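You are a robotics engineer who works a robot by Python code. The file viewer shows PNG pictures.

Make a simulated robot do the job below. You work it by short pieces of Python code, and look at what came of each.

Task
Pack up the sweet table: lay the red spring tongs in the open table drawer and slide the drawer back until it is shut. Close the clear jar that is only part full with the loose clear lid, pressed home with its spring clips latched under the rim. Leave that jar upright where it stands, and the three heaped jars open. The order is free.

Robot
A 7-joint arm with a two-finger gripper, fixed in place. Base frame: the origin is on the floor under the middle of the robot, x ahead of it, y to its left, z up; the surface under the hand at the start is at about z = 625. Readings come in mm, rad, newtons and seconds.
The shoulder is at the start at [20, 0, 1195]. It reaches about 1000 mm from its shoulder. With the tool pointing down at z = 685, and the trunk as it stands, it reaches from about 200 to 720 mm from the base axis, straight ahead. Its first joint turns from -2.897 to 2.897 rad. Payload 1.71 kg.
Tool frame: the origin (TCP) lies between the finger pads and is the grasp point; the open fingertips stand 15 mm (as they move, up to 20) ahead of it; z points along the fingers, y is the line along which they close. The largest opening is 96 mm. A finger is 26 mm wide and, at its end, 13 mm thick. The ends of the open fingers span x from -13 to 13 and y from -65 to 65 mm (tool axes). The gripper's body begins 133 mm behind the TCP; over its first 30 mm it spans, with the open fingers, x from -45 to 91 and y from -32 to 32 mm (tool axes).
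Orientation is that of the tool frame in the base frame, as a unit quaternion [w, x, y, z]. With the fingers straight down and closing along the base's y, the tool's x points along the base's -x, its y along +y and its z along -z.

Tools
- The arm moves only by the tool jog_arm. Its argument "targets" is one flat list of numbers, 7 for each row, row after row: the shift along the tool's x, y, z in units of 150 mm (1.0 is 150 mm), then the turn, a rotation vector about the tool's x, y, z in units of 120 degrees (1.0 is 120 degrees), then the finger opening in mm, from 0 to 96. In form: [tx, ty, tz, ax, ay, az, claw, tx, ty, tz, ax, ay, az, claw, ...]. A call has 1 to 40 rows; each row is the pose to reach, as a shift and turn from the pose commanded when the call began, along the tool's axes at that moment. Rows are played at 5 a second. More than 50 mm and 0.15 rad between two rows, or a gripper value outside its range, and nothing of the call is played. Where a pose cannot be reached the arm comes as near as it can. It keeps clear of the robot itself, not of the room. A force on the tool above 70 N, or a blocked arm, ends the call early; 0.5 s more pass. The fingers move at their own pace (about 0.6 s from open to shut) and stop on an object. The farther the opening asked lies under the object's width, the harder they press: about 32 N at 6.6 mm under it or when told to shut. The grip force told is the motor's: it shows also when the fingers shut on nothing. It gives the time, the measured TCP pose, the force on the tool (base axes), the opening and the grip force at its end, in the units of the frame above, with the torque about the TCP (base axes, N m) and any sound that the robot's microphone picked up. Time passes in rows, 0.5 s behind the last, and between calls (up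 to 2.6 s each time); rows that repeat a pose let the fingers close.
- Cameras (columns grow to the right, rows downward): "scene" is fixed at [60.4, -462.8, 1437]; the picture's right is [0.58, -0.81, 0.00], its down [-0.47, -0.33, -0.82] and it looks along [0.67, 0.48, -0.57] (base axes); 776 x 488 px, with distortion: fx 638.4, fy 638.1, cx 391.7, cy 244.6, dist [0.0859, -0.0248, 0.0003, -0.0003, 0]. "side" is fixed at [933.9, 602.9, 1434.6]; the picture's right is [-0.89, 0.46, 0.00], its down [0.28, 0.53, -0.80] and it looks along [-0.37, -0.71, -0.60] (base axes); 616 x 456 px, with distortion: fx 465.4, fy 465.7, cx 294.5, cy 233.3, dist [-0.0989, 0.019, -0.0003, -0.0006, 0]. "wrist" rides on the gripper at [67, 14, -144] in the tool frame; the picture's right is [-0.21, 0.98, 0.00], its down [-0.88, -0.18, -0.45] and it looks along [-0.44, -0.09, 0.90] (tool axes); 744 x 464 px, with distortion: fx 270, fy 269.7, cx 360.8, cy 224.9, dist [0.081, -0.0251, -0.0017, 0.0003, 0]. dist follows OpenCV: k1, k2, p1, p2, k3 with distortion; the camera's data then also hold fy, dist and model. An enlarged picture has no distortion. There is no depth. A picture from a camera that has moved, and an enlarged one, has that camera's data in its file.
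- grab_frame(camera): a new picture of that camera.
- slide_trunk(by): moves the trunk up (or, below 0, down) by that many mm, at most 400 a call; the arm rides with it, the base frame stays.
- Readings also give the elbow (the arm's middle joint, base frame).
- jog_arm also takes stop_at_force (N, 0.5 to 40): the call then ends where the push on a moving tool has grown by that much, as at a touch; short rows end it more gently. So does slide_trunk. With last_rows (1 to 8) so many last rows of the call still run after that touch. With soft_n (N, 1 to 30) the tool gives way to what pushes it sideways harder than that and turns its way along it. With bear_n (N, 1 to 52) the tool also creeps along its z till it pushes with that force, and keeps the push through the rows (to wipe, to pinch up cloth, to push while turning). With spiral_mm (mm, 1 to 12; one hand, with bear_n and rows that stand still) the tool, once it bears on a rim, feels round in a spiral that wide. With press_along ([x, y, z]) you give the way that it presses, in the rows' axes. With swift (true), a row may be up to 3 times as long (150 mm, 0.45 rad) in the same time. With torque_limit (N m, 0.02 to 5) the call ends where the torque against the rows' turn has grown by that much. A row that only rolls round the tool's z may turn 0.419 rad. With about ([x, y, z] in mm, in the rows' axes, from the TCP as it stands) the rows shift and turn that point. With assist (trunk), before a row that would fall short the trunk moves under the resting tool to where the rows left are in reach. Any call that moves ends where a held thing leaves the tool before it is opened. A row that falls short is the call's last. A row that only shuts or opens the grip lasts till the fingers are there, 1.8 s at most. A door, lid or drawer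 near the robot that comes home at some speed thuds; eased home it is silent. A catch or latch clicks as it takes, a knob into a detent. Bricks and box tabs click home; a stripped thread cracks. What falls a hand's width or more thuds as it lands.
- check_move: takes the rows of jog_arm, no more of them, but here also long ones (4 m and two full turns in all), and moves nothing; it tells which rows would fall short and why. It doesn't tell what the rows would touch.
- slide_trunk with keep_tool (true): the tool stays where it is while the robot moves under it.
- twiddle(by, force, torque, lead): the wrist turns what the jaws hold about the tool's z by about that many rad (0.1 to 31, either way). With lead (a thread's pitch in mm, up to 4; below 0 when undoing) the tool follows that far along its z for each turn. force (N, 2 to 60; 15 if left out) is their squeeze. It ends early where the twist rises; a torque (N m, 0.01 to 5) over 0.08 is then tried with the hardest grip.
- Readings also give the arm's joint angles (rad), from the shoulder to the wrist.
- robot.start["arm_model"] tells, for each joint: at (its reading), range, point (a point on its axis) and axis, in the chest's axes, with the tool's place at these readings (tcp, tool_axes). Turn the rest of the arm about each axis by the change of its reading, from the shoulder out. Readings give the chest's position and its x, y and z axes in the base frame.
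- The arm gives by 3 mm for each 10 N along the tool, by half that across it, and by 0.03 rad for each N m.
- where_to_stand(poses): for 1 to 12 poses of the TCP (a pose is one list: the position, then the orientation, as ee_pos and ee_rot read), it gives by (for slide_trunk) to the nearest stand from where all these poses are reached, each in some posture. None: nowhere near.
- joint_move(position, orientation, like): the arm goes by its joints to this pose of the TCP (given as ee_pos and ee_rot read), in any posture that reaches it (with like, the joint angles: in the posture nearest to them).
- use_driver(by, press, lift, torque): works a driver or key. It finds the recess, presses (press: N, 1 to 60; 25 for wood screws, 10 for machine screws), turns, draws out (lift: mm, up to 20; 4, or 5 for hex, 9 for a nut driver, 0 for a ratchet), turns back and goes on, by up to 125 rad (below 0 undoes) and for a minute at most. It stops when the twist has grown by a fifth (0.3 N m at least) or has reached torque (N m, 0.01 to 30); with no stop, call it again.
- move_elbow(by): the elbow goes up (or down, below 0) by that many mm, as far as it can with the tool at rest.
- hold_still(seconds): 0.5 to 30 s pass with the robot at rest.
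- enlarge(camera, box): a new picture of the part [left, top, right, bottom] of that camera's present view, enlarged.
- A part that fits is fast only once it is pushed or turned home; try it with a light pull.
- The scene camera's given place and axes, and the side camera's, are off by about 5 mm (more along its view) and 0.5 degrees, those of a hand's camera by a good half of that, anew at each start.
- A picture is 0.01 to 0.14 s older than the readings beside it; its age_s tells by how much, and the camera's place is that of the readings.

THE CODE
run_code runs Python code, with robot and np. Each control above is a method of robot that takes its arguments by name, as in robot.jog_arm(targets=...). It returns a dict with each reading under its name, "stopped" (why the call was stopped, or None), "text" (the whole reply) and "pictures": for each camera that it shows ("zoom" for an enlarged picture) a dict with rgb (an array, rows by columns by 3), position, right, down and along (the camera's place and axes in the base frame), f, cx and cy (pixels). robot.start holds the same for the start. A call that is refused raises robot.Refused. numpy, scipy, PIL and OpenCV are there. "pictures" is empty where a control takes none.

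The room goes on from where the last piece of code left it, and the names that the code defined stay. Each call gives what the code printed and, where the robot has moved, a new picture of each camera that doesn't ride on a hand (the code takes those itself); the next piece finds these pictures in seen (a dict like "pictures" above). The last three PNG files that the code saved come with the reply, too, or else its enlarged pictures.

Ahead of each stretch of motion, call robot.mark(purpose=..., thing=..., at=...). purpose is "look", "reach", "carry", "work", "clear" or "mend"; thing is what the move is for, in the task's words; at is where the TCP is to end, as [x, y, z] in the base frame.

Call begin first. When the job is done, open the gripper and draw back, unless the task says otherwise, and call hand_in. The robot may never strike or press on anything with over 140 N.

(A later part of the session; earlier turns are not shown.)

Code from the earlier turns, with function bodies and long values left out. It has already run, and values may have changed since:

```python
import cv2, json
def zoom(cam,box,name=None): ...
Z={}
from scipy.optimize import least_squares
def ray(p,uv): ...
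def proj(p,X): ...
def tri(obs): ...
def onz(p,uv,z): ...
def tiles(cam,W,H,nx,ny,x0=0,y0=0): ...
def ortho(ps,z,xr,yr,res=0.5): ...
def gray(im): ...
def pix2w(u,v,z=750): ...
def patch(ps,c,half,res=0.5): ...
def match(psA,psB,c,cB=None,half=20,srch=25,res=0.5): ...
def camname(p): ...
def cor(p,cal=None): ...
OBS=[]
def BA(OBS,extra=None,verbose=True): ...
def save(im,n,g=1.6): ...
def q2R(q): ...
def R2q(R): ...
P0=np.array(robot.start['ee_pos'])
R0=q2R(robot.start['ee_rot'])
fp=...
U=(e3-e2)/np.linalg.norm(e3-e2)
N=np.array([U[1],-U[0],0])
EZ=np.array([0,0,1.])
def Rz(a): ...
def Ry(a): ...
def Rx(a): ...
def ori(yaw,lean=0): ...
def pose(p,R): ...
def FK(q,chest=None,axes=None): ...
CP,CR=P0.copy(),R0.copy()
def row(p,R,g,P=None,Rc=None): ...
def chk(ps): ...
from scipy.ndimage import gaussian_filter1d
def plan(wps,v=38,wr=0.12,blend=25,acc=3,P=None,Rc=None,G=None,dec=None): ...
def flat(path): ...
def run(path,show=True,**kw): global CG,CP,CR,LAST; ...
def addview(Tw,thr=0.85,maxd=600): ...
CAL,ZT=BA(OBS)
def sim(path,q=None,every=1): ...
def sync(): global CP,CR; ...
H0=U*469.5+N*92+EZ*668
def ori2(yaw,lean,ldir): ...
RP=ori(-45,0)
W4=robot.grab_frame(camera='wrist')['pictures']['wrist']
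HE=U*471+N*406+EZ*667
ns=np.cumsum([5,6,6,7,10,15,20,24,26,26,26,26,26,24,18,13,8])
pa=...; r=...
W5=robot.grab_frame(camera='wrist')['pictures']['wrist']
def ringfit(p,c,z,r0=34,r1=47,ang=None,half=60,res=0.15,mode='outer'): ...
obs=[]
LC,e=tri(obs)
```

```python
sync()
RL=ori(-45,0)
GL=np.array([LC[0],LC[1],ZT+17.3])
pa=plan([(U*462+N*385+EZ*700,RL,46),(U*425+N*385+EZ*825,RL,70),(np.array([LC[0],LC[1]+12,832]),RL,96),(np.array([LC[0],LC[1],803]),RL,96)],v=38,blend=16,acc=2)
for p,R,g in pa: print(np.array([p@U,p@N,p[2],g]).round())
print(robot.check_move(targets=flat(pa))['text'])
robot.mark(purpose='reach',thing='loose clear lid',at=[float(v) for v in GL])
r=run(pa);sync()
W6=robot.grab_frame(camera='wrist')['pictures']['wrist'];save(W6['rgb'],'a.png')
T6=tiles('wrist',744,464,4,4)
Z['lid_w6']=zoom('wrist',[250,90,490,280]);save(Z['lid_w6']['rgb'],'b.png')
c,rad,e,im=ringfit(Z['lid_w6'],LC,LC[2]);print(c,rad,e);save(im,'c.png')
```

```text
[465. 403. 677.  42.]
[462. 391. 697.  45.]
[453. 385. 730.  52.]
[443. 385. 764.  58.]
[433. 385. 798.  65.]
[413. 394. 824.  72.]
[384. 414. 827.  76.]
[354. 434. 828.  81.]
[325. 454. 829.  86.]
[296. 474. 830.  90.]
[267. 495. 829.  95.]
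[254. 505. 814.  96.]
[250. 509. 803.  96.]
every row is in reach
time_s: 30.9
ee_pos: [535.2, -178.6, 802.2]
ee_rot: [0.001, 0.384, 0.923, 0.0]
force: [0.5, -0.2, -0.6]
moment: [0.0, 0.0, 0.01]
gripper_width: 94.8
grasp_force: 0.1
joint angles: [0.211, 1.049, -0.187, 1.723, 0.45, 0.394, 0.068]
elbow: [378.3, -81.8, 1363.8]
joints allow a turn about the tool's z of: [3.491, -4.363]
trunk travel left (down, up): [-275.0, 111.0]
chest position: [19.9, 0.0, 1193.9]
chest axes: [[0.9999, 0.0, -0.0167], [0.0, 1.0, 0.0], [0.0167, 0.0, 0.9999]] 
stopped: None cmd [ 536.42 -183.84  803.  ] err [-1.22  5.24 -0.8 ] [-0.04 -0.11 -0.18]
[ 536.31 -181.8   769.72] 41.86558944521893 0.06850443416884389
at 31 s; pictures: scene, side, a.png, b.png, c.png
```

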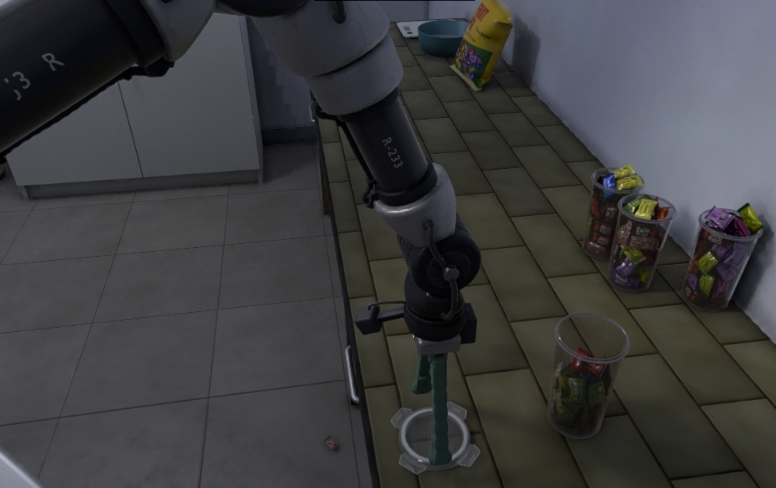

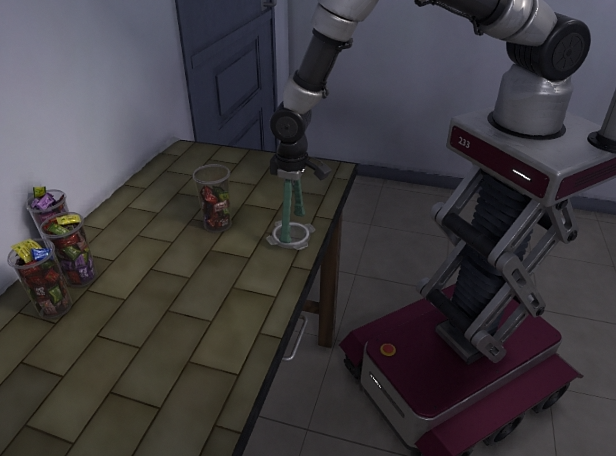

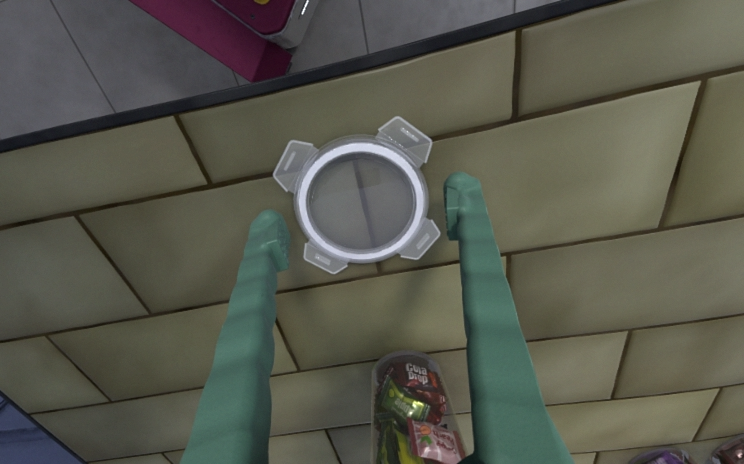

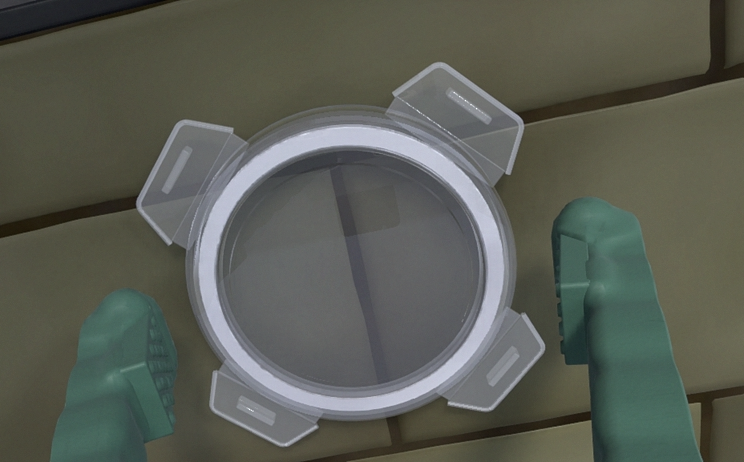

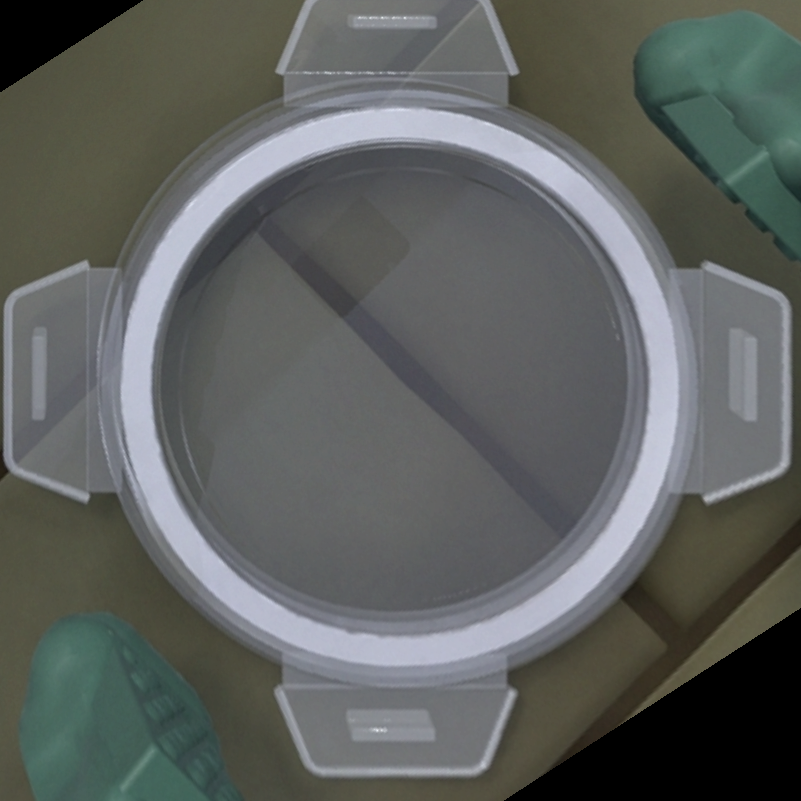

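```python
addview(T6,maxd=420)
def fingers(cal,zt):
    out=[]
    X={k:R0.T@(tri([(cor(Z[a],cal),uv) for a,uv in fp[k]])[0]-P0) for k in('m_top_near','p_top_near','p_top_far')}
    out.append((X['m_top_near'][1]+X['p_top_near'][1])/2/0.3)
    out.append((X['p_top_near'][0]+X['p_top_far'][0])/2/0.4)
    return out
CAL,ZT=BA(OBS,extra=fingers);print(fingers(CAL,ZT))
obs=[]
for k in('lid_s','lid_d','lid_w','lid_w6'):
    c,rad,e,_=ringfit(Z[k],(536,-183),ZT+10.6);print(k,c,rad,e);obs.append((cor(Z[k]),proj(cor(Z[k]),c)[0]))
LC,e=tri(obs);print(LC,e,ZT)
print('in tool',CR.T@(c-CP), 'cam in tool',CR.T@(W6['position']-CP),CR.T@(cor(W6)['position']-CP))
print(tri([(cor(Z['jar_s']),(398,121)),(cor(Z['jar_d']),(289,99)),(cor(Z['jar_w']),(257,300))]))
for k,o in fp.items():
    if len(o)>1:
        X,e=tri([(cor(Z[a]),uv) for a,uv in o]);print(k,R0.T@(X-P0),e)
```

```text
[586.54 -89.37 759.12] [-0.06  1.49  0.  ] 0.98
[660.19 -20.61 759.12] [-0.36  0.91  0.  ] 0.95
[723.38 -83.91 759.12] [-0.52  1.38  0.  ] 0.96
[ 796.37 -160.03  759.12] [-0.93  1.49  0.  ] 0.96
[ 444.49 -223.27  759.12] [0.6  2.35 0.  ] 0.96
[ 589.12 -364.82  759.12] [-0.66  3.16  0.  ] 0.92
[ 444.25 -363.17  759.12] [0.43 3.58 0.  ] 0.96
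{'scene': array([-0.92, -2.98, 12.24,  0.45, -0.19,  0.17]), 'side': array([ 0.04, -2.01, -4.54, -0.32, -0.24,  0.57]), 'wrist': array([-0.65,  0.03,  5.68,  0.15, -0.29, -0.01])} 759.6180536431104 rms 0.45851720565920867 
sd [0.53 0.73 0.69 0.03 0.03 0.03 0.69 0.73 0.69 0.04 0.04 0.03 0.3  0.45 0.38 0.03 0.02 0.03 0.49]
[np.float64(0.8479176578321201), np.float64(-1.1638049200412581)]
lid_s [ 537.15 -182.75  770.22] 41.986166455287275 0.04928535779887966
lid_d [ 537.05 -182.22  770.22] 42.11044654393574 0.0822651877316325
lid_w [ 537.22 -182.61  770.22] 42.07830748410129 0.035303560360173236
lid_w6 [ 537.08 -181.96  770.22] 41.78141407247791 0.07830167714639913
[ 537.16 -182.43  770.06] [0.3  0.18 0.24 0.4 ] 759.6180536431104
in tool [-3.65 -1.06 31.99] cam in tool [  67.38   15.17 -142.21] [  65.01   14.02 -137.14]
(array([ 673.46, -314.37,  905.13]), array([0.07, 0.09, 0.16]))
m_top_near [  8.43 -41.14 -24.61] [0.3 0.3]
m_top_far [ -4.94 -38.7  -23.99] [4.55 4.26 8.44]
m_bot_near [  8.55 -47.86   0.32] [0.5 0.5]
p_top_near [  8.5   41.64 -25.41] [0.18 0.18]
p_top_far [ -9.44  41.9  -24.36] [0.27 0.17 0.38]
p_bot_near [ 8.07 49.35  1.18] [0.17 0.17]
at 31 s; pictures: none, as the robot has not moved
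```

```python
GL=np.array([537.1,-182.0,776.8])
pa=[(np.r_[CP[:2]+(GL[:2]-CP[:2])*f,z],RL,96) for f,z in((.5,797),(.9,790),(1,784),(1,779.5),(1,776.8))]
r=run(pa,stop_at_force=5);sync()
Z['lid_w7']=zoom('wrist',[240,90,510,310]);save(Z['lid_w7']['rgb'],'a.png')
c,rad,e,im=ringfit(Z['lid_w7'],LC,LC[2]);print(c,rad,e,CR.T@(c-CP))
save(zoom('scene',[375,385,495,485])['rgb'],'b.png',2)
save(zoom('side',[255,205,325,265])['rgb'],'c.png',2)
```

```text
time_s: 32.4
ee_pos: [538.5, -184.2, 776.9]
ee_rot: [0.002, 0.383, 0.924, -0.001]
force: [0.3, 0.2, -0.5]
moment: [-0.02, 0.01, 0.02]
gripper_width: 94.8
grasp_force: 0.0
joint angles: [0.227, 1.107, -0.178, 1.676, 0.45, 0.38, 0.063]
elbow: [382.6, -91.7, 1338.5]
joints allow a turn about the tool's z of: [3.491, -4.363]
trunk travel left (down, up): [-275.0, 111.0]
chest position: [19.9, 0.1, 1193.9]
chest axes: [[0.9999, 0.0, -0.0167], [0.0, 1.0, -0.0001], [0.0167, 0.0001, 0.9999]] 
stopped: None cmd [ 537.1 -182.   776.8] err [ 1.4 -2.2  0.1] [-0.19 -0.17 -0.03]
[ 537.85 -182.25  770.06] 42.188645459117964 0.07570196561478326 [1.87 0.92 6.83]
at 32 s; pictures: scene, side, a.png, b.png, c.png
```

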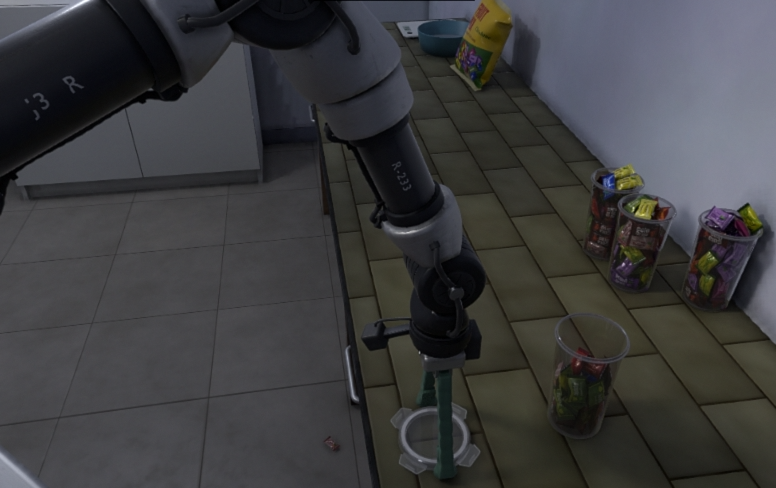

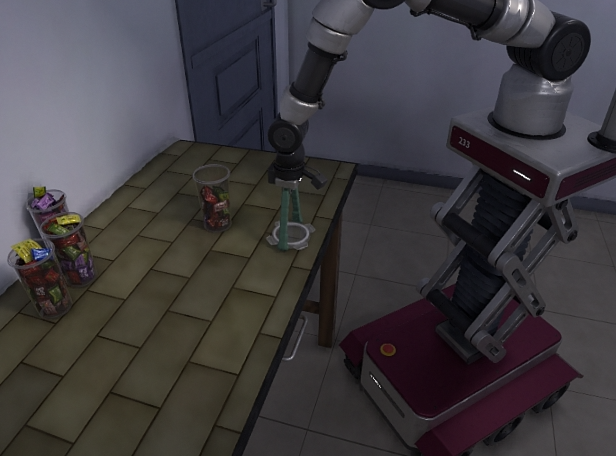

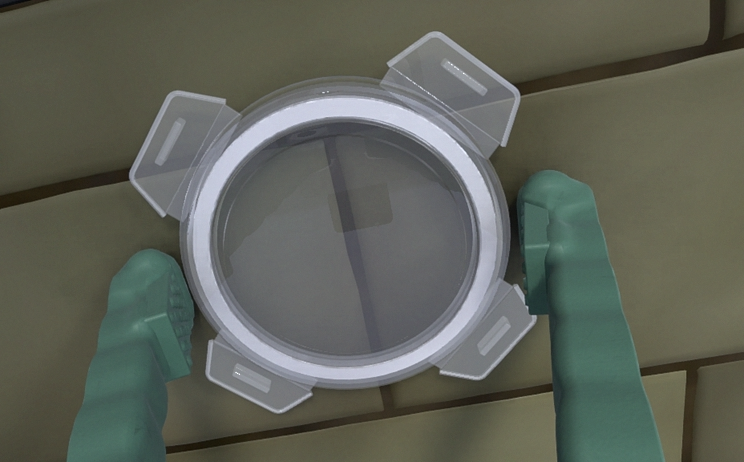

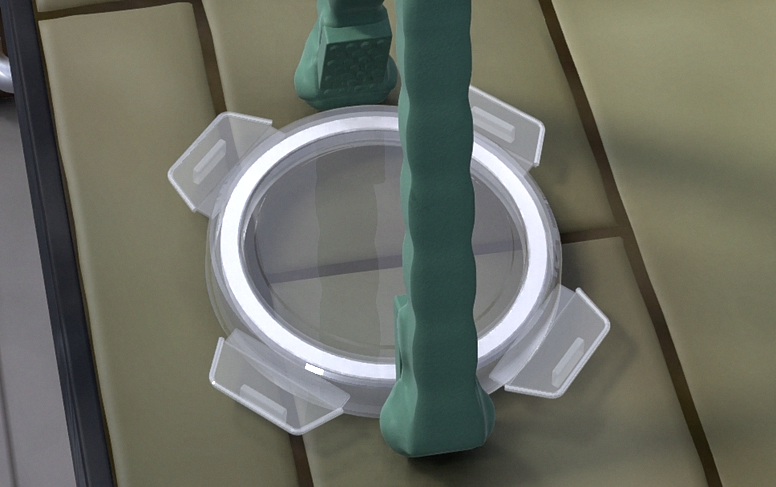

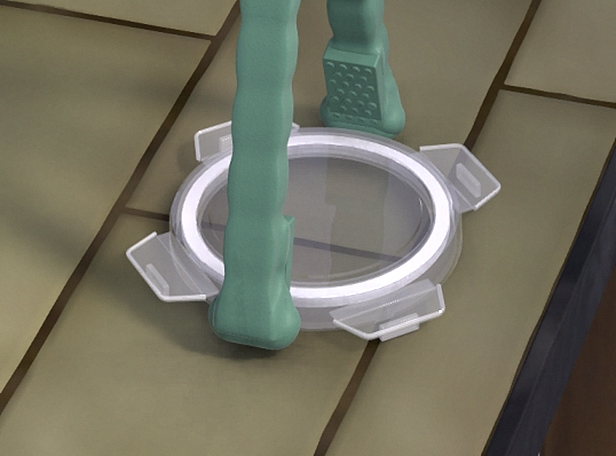

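```python
tgt=CP+CR@np.array([1.2,0.5,0.8])
r=run([(tgt,CR,90),(tgt,CR,85),(tgt,CR,79)]);sync()
Z['lid_w8']=zoom('wrist',[240,90,510,310]);save(Z['lid_w8']['rgb'],'a.png')
c,rad,e,im=ringfit(Z['lid_w8'],LC,LC[2]);print(c,rad,e,CR.T@(c-CP))
save(zoom('scene',[375,385,495,485])['rgb'],'b.png',2)
save(zoom('side',[255,205,325,265])['rgb'],'c.png',2)
```

```text
time_s: 33.3
ee_pos: [537.8, -183.3, 777.3]
ee_rot: [0.002, 0.383, 0.924, -0.001]
force: [-0.3, -0.8, 2.0]
mean force: [-0.35, -0.59, 2.19]
moment: [0.02, -0.02, -0.04]
gripper_width: 91.7
grasp_force: 32.1
joint angles: [0.225, 1.107, -0.178, 1.679, 0.45, 0.379, 0.063]
elbow: [382.6, -91.7, 1338.5]
joints allow a turn about the tool's z of: [3.491, -4.363]
trunk travel left (down, up): [-275.0, 111.0]
chest position: [19.7, 0.0, 1193.9]
chest axes: [[0.9999, 0.0, -0.0165], [0.0, 1.0, 0.0], [0.0165, 0.0, 0.9999]] 
stopped: None cmd [ 538.01 -183.    776.09] err [-0.21 -0.3   1.21] [0. 0. 0.]
[ 538.26 -183.29  770.06] 42.353339950752726 0.08145374687932261 [-0.28  0.34  7.24]
at 33 s; pictures: scene, side, a.png, b.png, c.png
```

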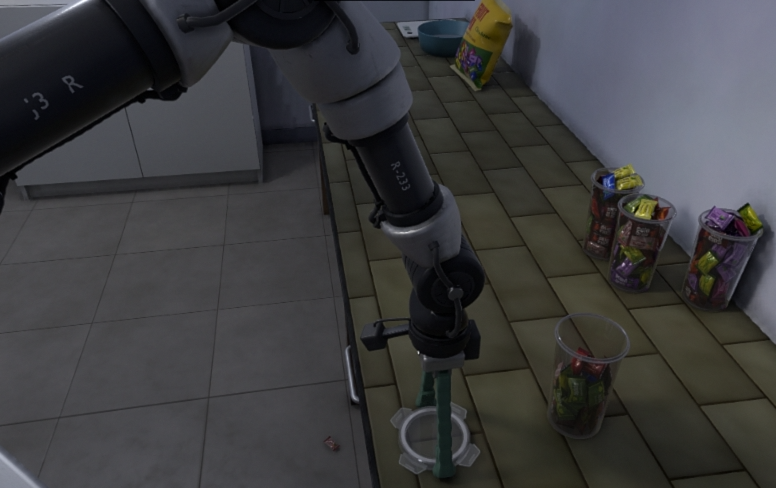

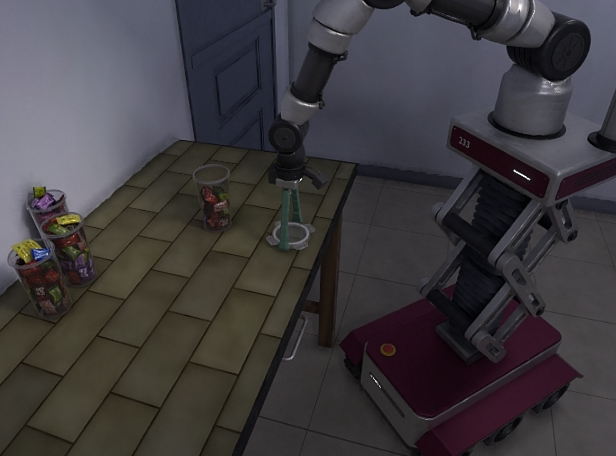

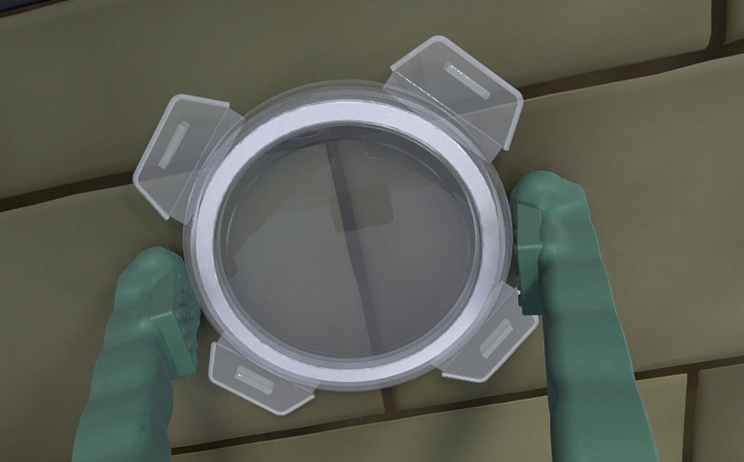

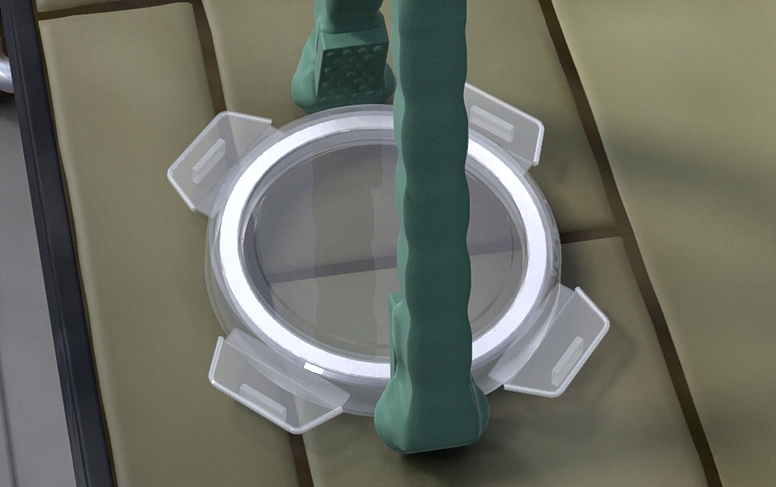

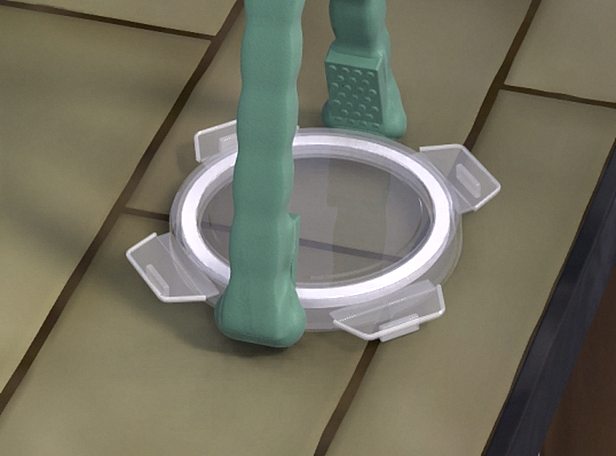

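```python
JC=np.array([673.6,-313.9,908.3])
ZOFF=CP[2]-ZT   # TCP above the lid's lower edge
above=np.array([JC[0],JC[1],JC[2]+ZOFF+14])
pa=plan([(CP+EZ*50,CR,79),(CP+N*35+EZ*185,CR,79),(above+EZ*20,CR,79),(above,CR,79)],v=32,blend=16,acc=3)
for p,R,g in pa: print(round(np.linalg.norm(p[:2]-JC[:2])),round(p[2]-ZOFF-JC[2]))
t=robot.check_move(targets=flat(pa+[(above-EZ*30,CR,79)]))['text'];print(t)
if t.startswith('every'):
    robot.mark(purpose='carry',thing='loose clear lid',at=[float(JC[0]),float(JC[1]),float(JC[2]+ZOFF-8)])
    r=run(pa);sync()
    Z['a_w']=zoom('wrist',[240,90,510,310]);save(Z['a_w']['rgb'],'a.png')
    Z['a_s']=zoom('scene',[520,275,680,385]);save(Z['a_s']['rgb'],'b.png',2)
    Z['a_d']=zoom('side',[165,135,260,205]);save(Z['a_d']['rgb'],'c.png',2)
```

```text
188 -141
188 -125
187 -102
181 -71
173 -40
165 -10
156 20
131 35
100 36
68 35
37 34
13 32
2 21
0 14
every row is in reach
time_s: 36.5
ee_pos: [672.9, -314.1, 938.4]
ee_rot: [-0.001, 0.384, 0.923, -0.002]
force: [0.0, -0.5, -0.9]
moment: [-0.05, -0.01, 0.0]
gripper_width: 91.7
grasp_force: 32.2
joint angles: [0.335, 1.189, -0.339, 0.85, 0.351, 1.134, 0.171]
elbow: [379.9, -141.0, 1312.0]
joints allow a turn about the tool's z of: [2.967, -3.491]
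trunk travel left (down, up): [-275.0, 111.0]
chest position: [20.0, -0.1, 1194.0]
chest axes: [[0.9999, 0.0, -0.0169], [0.0, 1.0, 0.0001], [0.0169, -0.0001, 0.9999]] 
stopped: None cmd [ 673.6  -313.9   939.98] err [-0.7  -0.2  -1.58] [ 0.03  0.36 -0.15]
at 36 s; pictures: scene, side, a.png, b.png, c.png
```

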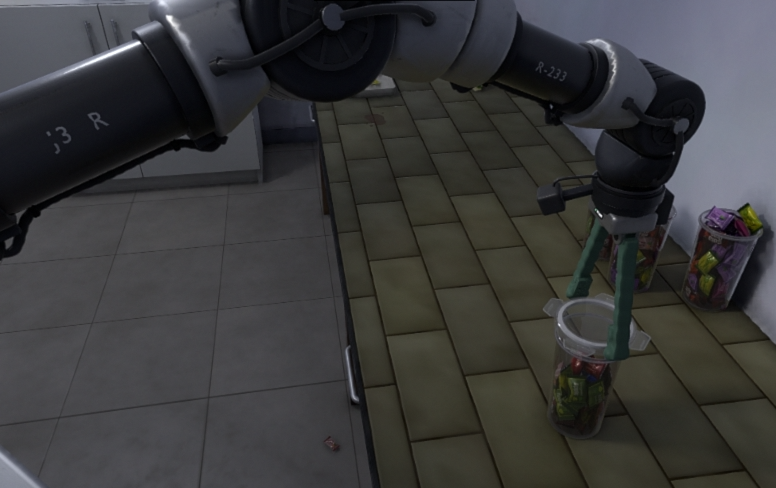

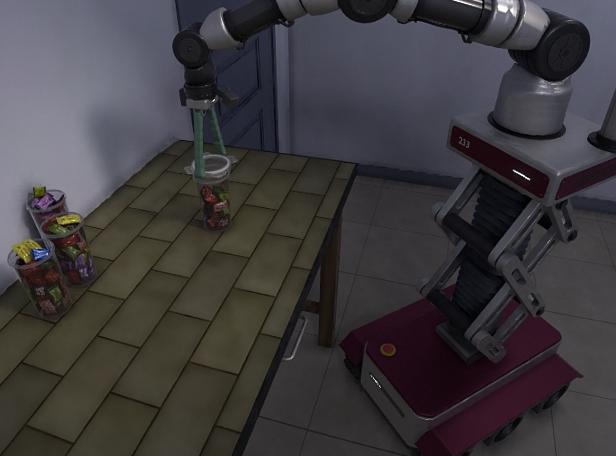

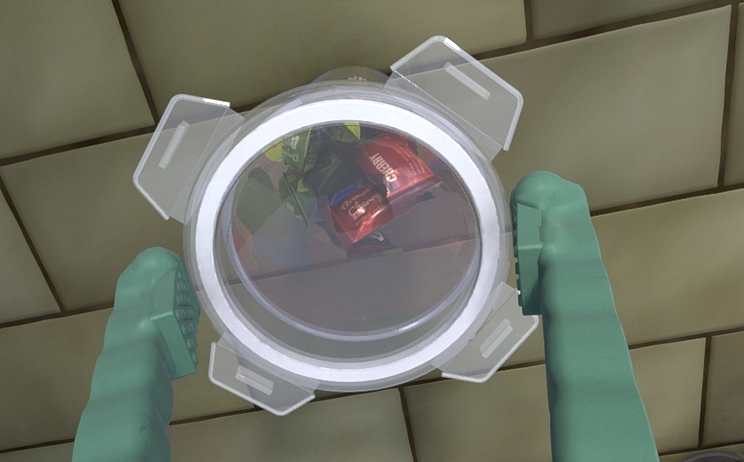

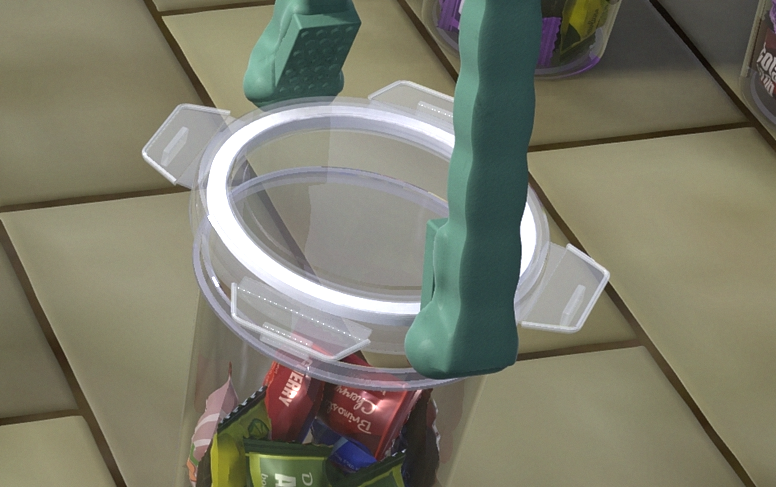

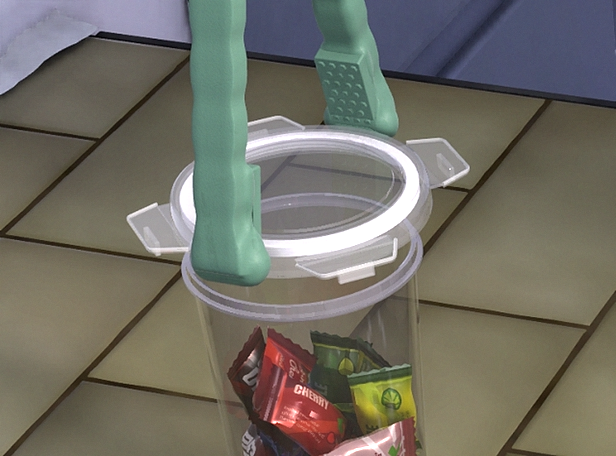

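```python
def lidpos(keys,c0):
    obs=[]
    for k in keys:
        c,rad,e,im=ringfit(Z[k],c0,c0[2],r0=38,r1=46);print(k,c,round(rad,2),round(e,2));obs.append((cor(Z[k]),proj(cor(Z[k]),c)[0]))
    return tri(obs)
L1,e=lidpos(('a_s','a_d'),CP-EZ*7);print(L1,e)
L1,e=lidpos(('a_s','a_d'),L1);print(L1,e)
print(lidpos(('a_s','a_d','a_w'),L1))
def circ(c,r,n=200):
    a=np.linspace(0,2*np.pi,n);return np.stack([c[0]+r*np.cos(a),c[1]+r*np.sin(a),np.full(n,c[2])],1)
ims=[]
for k in('rim_s','rim_d','a_w'):
    p=cor(Z[k]);d=JC-p['position'];az=np.degrees(np.arctan2(d[1],d[0]))
    c,rad,e,im=ringfit(Z[k],JC,JC[2],r0=39.5,r1=44,ang=az+np.arange(-65,66,2),half=50)
    print(k,'far arc',c,round(rad,2),round(e,2))
    im=np.clip(im*1.8,0,255).astype(np.uint8)
    cv2.circle(im,(int(50/.15*16),)*2,int(41/.15*16),(255,0,0),1,cv2.LINE_AA,4);ims.append(im)
save(np.hstack(ims),'a.png',1)
A=[];b=[]
for k in('rim_s','rim_d','rim_w'):
    p=cor(Z[k]);d=JC-p['position'];az=np.degrees(np.arctan2(d[1],d[0]))
    c,rad,e,im=ringfit(Z[k],JC,902.5,r0=41,r1=45,ang=az+np.r_[np.arange(80,120,2),-np.arange(80,120,2)],half=50)
    nrm=np.array([-np.sin(np.radians(az)),np.cos(np.radians(az))]);A.append(nrm);b.append(nrm@c[:2]);print(k,c,rad,e)
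print(np.linalg.lstsq(np.array(A),np.array(b),rcond=None)[:2],np.linalg.solve(np.array(A[:2]),b[:2]))
```

```text
a_s [ 670.72 -314.15  931.4 ] 41.87 0.1
a_d [ 671.9 -312.2  931.4] 42.11 0.18
[ 671.56 -313.87  930.58] [0.14 0.14]
a_s [ 671.68 -313.92  930.58] 41.95 0.12
a_d [ 671.46 -313.71  930.58] 42.17 0.18
[ 671.55 -313.88  930.59] [0.14 0.14]
a_s [ 671.67 -313.92  930.59] 41.95 0.12
a_d [ 671.47 -313.69  930.59] 42.17 0.17
a_w [ 672.61 -313.9   930.59] 42.07 0.08
(array([ 671.99, -313.8 ,  930.6 ]), array([0.2, 0.5, 0.6]))
rim_s far arc [ 671.84 -313.96  908.3 ] 41.74 0.18
rim_d far arc [ 673.46 -314.27  908.3 ] 39.51 0.15
a_w far arc [ 674.53 -312.26  908.3 ] 41.66 0.06
rim_s [ 675.48 -313.2   902.5 ] 43.13290866901727 0.04444095956239735
rim_d [ 673.47 -314.81  902.5 ] 43.19862824495552 0.06455914826864984
rim_w [ 675.04 -314.92  902.5 ] 43.20012971750377 0.029666112523628385
(array([ 674.19, -313.33]), array([0.17])) [ 673.82 -313.59]
at 36 s; pictures: none, as the robot has not moved
```

```python
JC=np.array([673.8,-313.5,907.6])
RG=q2R([0.001,0.383,0.924,-0.001])
tgt=CP+[2.2,0.7,-9]
r=run([(CP+[1.6,0.5,-4],RG,79),(tgt,RG,79)]);sync()
def look3():
    Z['a_w']=zoom('wrist',[240,90,510,310]);save(Z['a_w']['rgb'],'a.png')
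    Z['a_s']=zoom('scene',[520,285,670,385]);save(Z['a_s']['rgb'],'b.png',1.8)
    Z['a_d']=zoom('side',[170,145,255,205]);save(Z['a_d']['rgb'],'c.png',1.8)
look3()
L1,e=lidpos(('a_s','a_d'),CP+[-1.3,0.2,-7.8]);print(L1,e,JC-L1)
```

```text
time_s: 37.2
ee_pos: [675.8, -314.2, 929.8]
ee_rot: [0.001, 0.382, 0.924, 0.002]
force: [1.0, 0.2, -0.4]
moment: [-0.01, -0.02, 0.05]
gripper_width: 91.7
grasp_force: 31.4
joint angles: [0.34, 1.206, -0.332, 0.833, 0.356, 1.131, 0.173]
elbow: [381.2, -141.2, 1304.7]
joints allow a turn about the tool's z of: [2.967, -3.491]
trunk travel left (down, up): [-275.0, 111.0]
chest position: [19.9, -0.1, 1194.0]
chest axes: [[0.9999, 0.0, -0.0167], [0.0, 1.0, 0.0001], [0.0167, -0.0001, 0.9999]] 
stopped: None cmd [ 675.1 -313.4  929.4] err [ 0.7 -0.8  0.4] [ 0.32 -0.13  0.11]
a_s [ 674.8  -312.86  922.  ] 42.09 0.11
a_d [ 674.   -313.11  922.  ] 42.04 0.14
[ 674.25 -312.88  922.29] [0.2 0.2] [ -0.45  -0.62 -14.69]
at 37 s; pictures: scene, side, a.png, b.png, c.png
```

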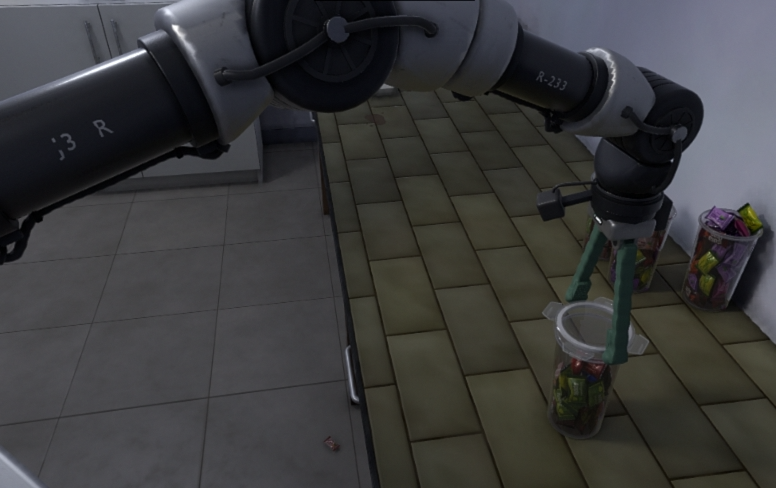

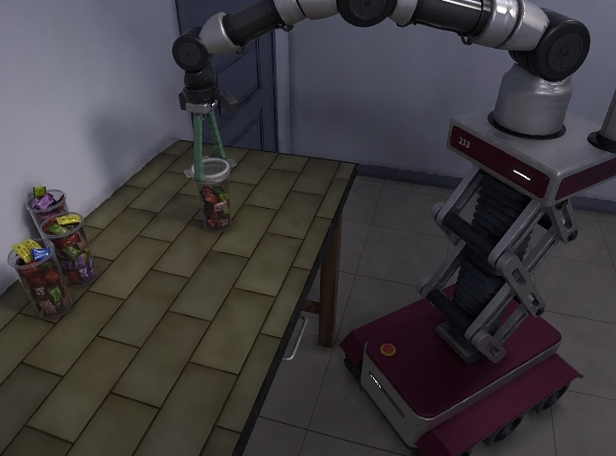

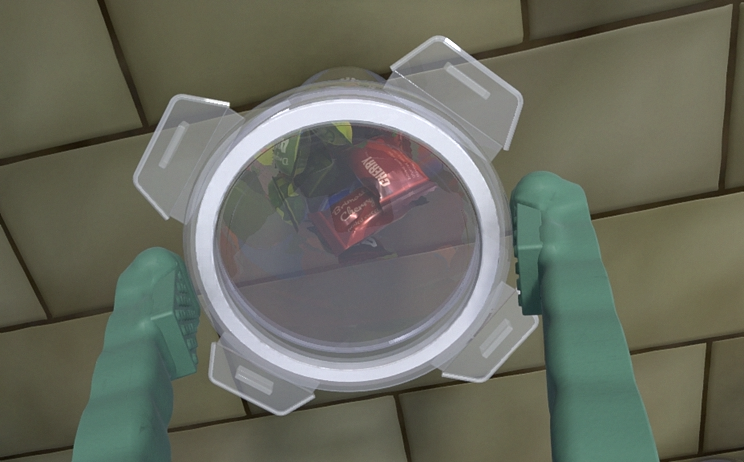

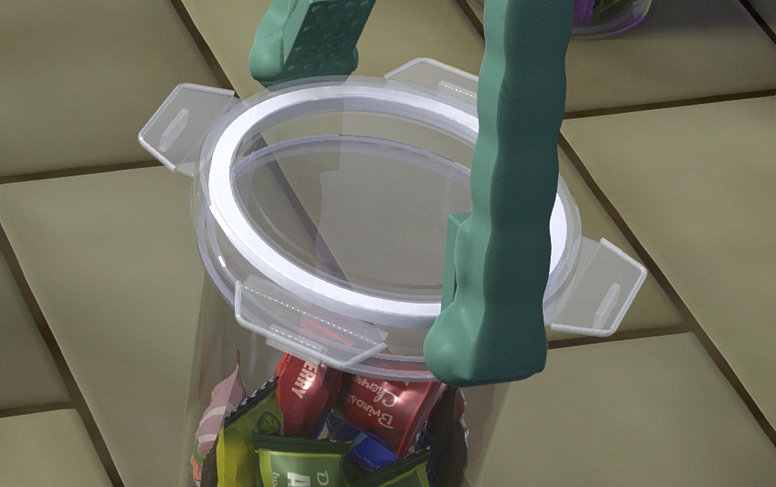

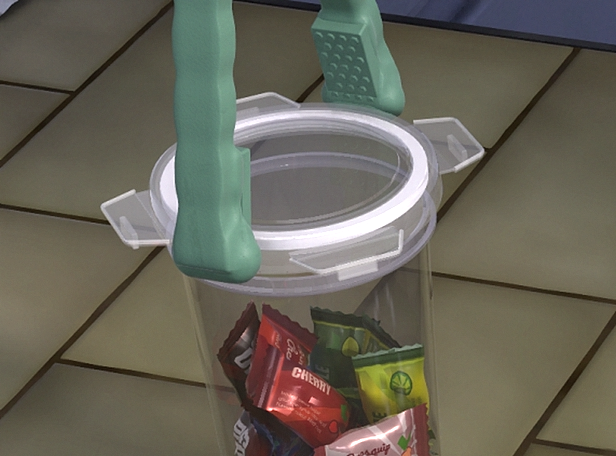

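```python
pa=[(CP+[-0.2,-0.4,-d],CR,79) for d in(2.5,5,7,9,11,13,15,17)]
r=run(pa,stop_at_force=6);sync()
look3()
L1,e=lidpos(('a_s','a_d'),CP+[-1.3,0.8,-7.6]);print(L1,e,JC-L1)
```

```text
time_s: 39.4
ee_pos: [674.4, -313.8, 919.8]
ee_rot: [0.001, 0.382, 0.924, 0.001]
force: [0.3, 0.4, -0.4]
moment: [-0.09, -0.05, 0.0]
gripper_width: 91.7
grasp_force: 31.8
joint angles: [0.34, 1.22, -0.328, 0.836, 0.356, 1.112, 0.171]
elbow: [381.9, -144.2, 1298.8]
joints allow a turn about the tool's z of: [2.967, -3.491]
trunk travel left (down, up): [-275.0, 111.0]
chest position: [19.9, 0.0, 1194.0]
chest axes: [[0.9999, 0.0, -0.0167], [0.0, 1.0, 0.0], [0.0167, 0.0, 0.9999]]
heard: snap
stopped in row 8: the force on the tool changed by as much as was asked; the commanded pose now lies on the row's line, as far along as the tool got 
stopped: stopped in row 8: the force on the tool changed by as much as was asked; the commanded pose now lies on the row's line, as far along as the tool got cmd [ 675.6 -314.6  912.8] err [-1.2  0.8  7. ] [-0.11  0.04 -0.  ]
a_s [ 673.27 -313.51  912.2 ] 42.03 0.11
a_d [ 674.   -311.89  912.2 ] 42.01 0.08
[ 673.8  -313.27  911.57] [0.21 0.21] [ 0.   -0.23 -3.97]
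at 39 s; pictures: scene, side, a.png, b.png, c.png
```

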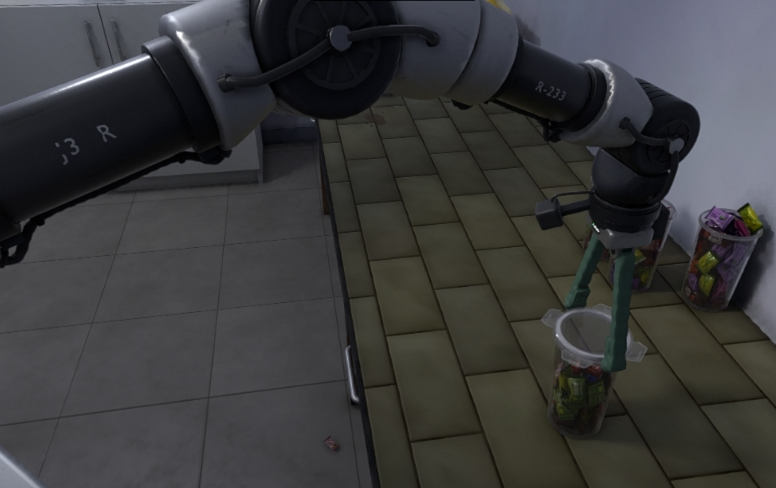

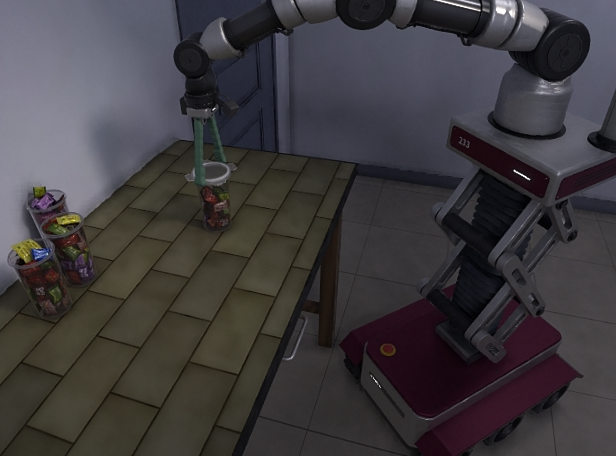

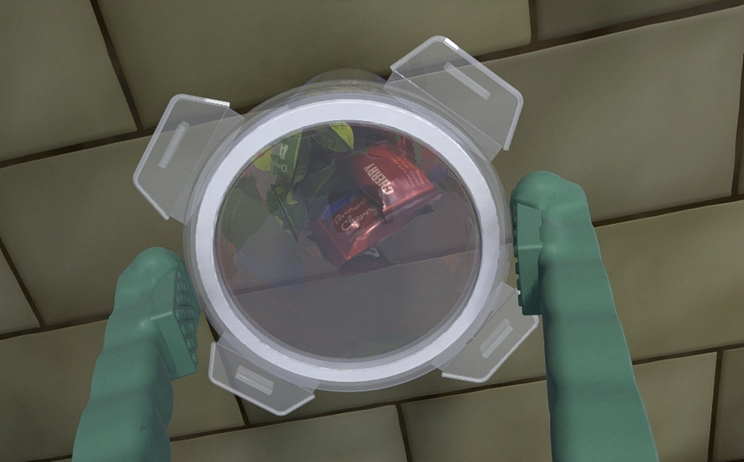

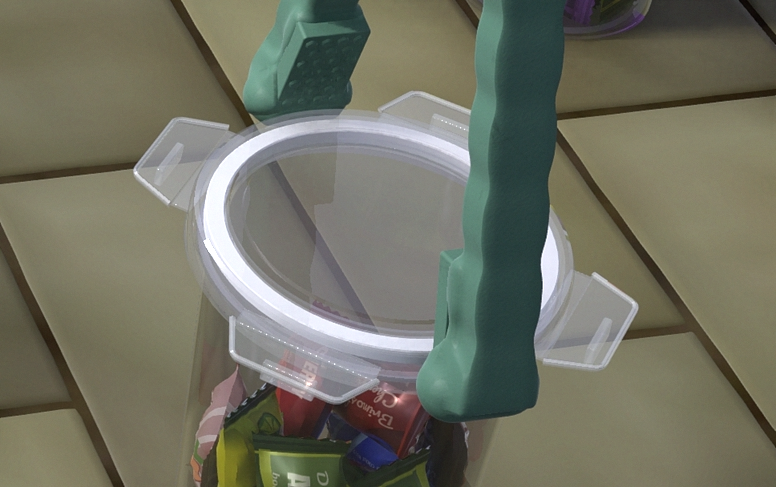

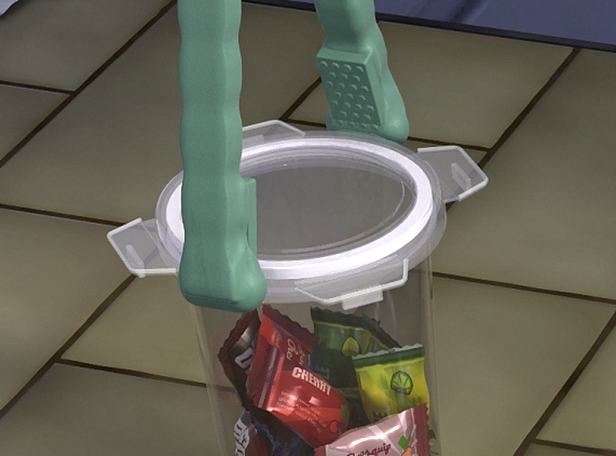

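```python
robot.mark(purpose='work',thing='loose clear lid',at=[float(CP[0]),float(CP[1]),float(CP[2]-2)])
r=run([(CP,CR,79)]*6,bear_n=25);sync()
look3()
L1,e=lidpos(('a_s','a_d'),CP+[-0.6,0.5,-8.2]);print(L1,e,JC-L1)
```

```text
time_s: 40.7
ee_pos: [675.7, -315.2, 920.1]
ee_rot: [0.003, 0.383, 0.924, 0.0]
force: [-2.9, 2.1, 25.4]
mean force: [-1.84, 1.19, 18.85]
moment: [-0.07, 0.2, -0.04]
gripper_width: 91.7
grasp_force: 32.0
joint angles: [0.342, 1.23, -0.328, 0.817, 0.353, 1.117, 0.176]
elbow: [386.2, -142.2, 1293.1]
joints allow a turn about the tool's z of: [2.967, -3.491]
trunk travel left (down, up): [-275.0, 111.0]
chest position: [18.4, 1.4, 1195.0]
chest axes: [[0.9999, 0.0, -0.0146], [0.0, 1.0, -0.001], [0.0146, 0.001, 0.9999]] 
stopped: None cmd [ 674.4 -313.8  919.8] err [ 1.3 -1.4  0.3] [-0.19 -0.17 -0.11]
a_s [ 673.99 -314.1   911.9 ] 41.99 0.08
a_d [ 674.5 -312.7  911.9] 42.0 0.08
[ 674.36 -313.89  911.39] [0.22 0.22] [-0.56  0.39 -3.79]
at 41 s; pictures: scene, side, a.png, b.png, c.png
```

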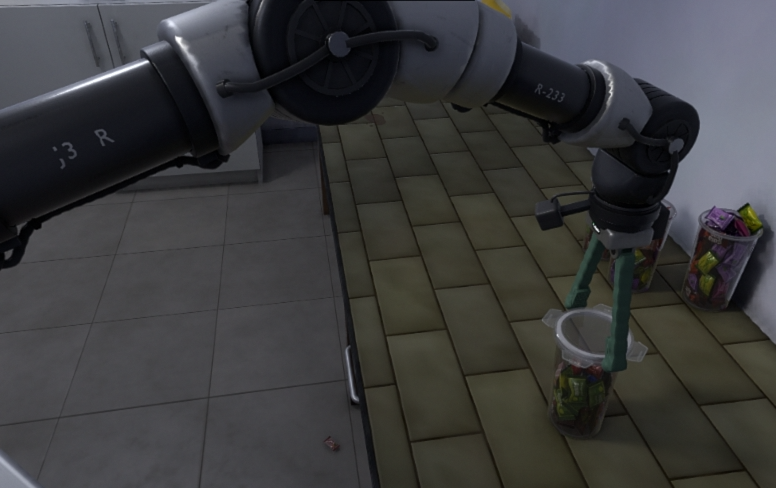

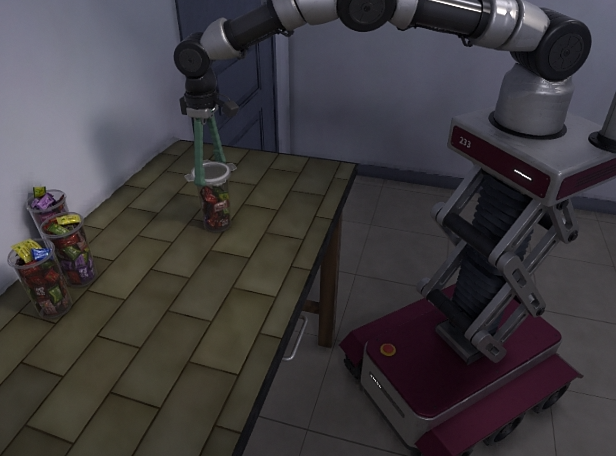

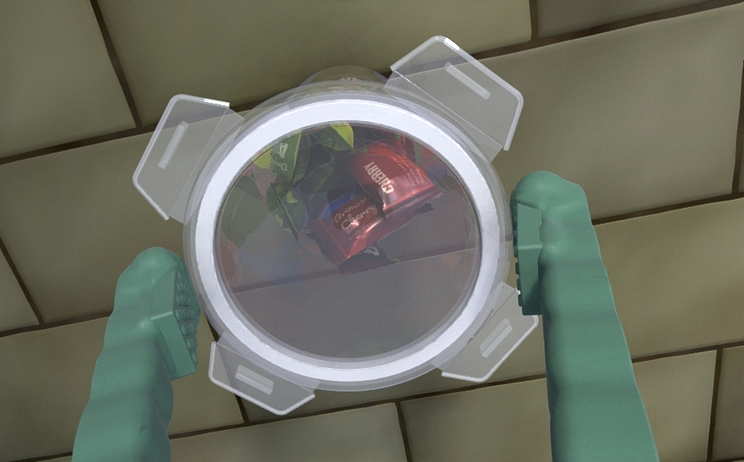

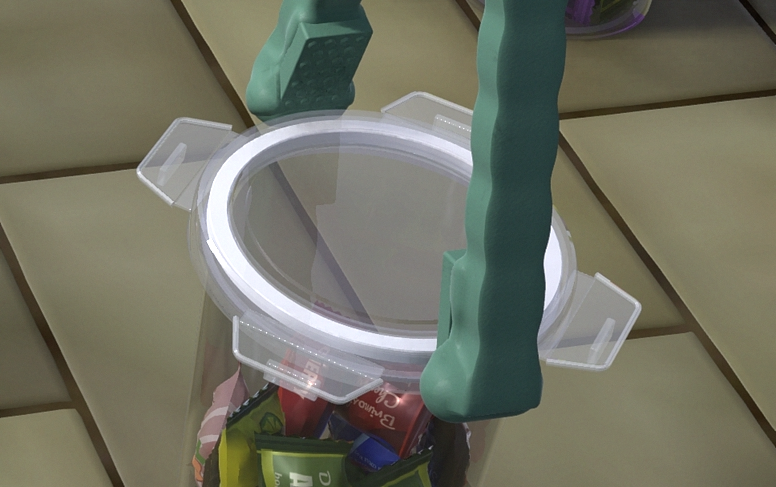

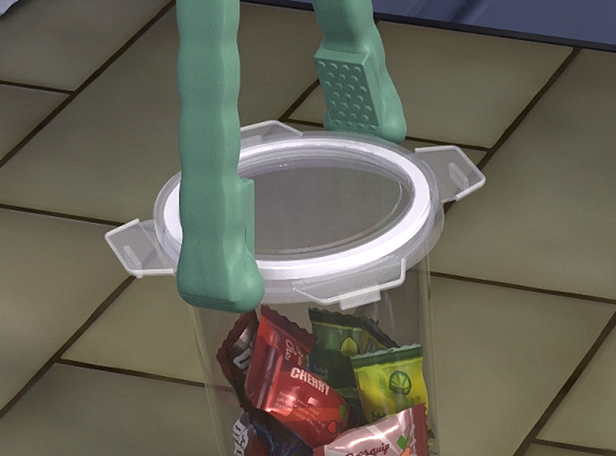

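```python
Z['jb0']=zoom('scene',[520,370,650,450]);Z['jb0d']=zoom('side',[180,190,250,240])
# command is about 7.5 mm under the measured pose while pressing
r=run([(CP+EZ*d,CR,79) for d in(4,7.5,9.5,10,10)]);sync()
Z['jb1']=zoom('scene',[520,370,650,450]);Z['jb1d']=zoom('side',[180,190,250,240])
look3()
L1,e=lidpos(('a_s','a_d'),CP+[-0.6,0.5,-8.2]);print(L1,e)
def shift(a,b,box):
    x0,y0,x1,y1=box;m=cv2.matchTemplate(gray(b['rgb']),gray(a['rgb'])[y0:y1,x0:x1],cv2.TM_CCOEFF_NORMED);_,mx,_,l=cv2.minMaxLoc(m);return np.array(l)-[x0,y0],mx
print(shift(Z['jb0'],Z['jb1'],(270,120,430,280)),shift(Z['jb0d'],Z['jb1d'],(250,150,390,300)))
save(np.hstack([Z['jb0']['rgb'][:,130:600],Z['jb1']['rgb'][:,130:600]]),'a.png',2)
```

```text
time_s: 41.8
ee_pos: [676.0, -315.3, 920.4]
ee_rot: [0.003, 0.383, 0.924, 0.0]
force: [-0.8, -0.3, 7.6]
moment: [-0.15, 0.03, -0.03]
gripper_width: 91.7
grasp_force: 31.8
joint angles: [0.342, 1.223, -0.328, 0.827, 0.353, 1.114, 0.175]
elbow: [383.5, -142.7, 1297.9]
joints allow a turn about the tool's z of: [2.967, -3.491]
trunk travel left (down, up): [-275.0, 111.0]
chest position: [19.0, 0.6, 1193.5]
chest axes: [[0.9999, 0.0, -0.0161], [0.0, 1.0, -0.0003], [0.0161, 0.0003, 0.9999]] 
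stopped: None cmd [ 675.7 -315.2  930.1] err [ 0.3 -0.1 -9.7] [0. 0. 0.]
a_s [ 674.11 -314.2   912.2 ] 41.95 0.1
a_d [ 674.69 -312.66  912.2 ] 41.97 0.09
[ 674.53 -313.97  911.63] [0.23 0.23]
(array([ 1, -1]), 0.9721793532371521) (array([-1, -1]), 0.9533295035362244)
at 42 s; pictures: scene, side, b.png, c.png, a.png
```

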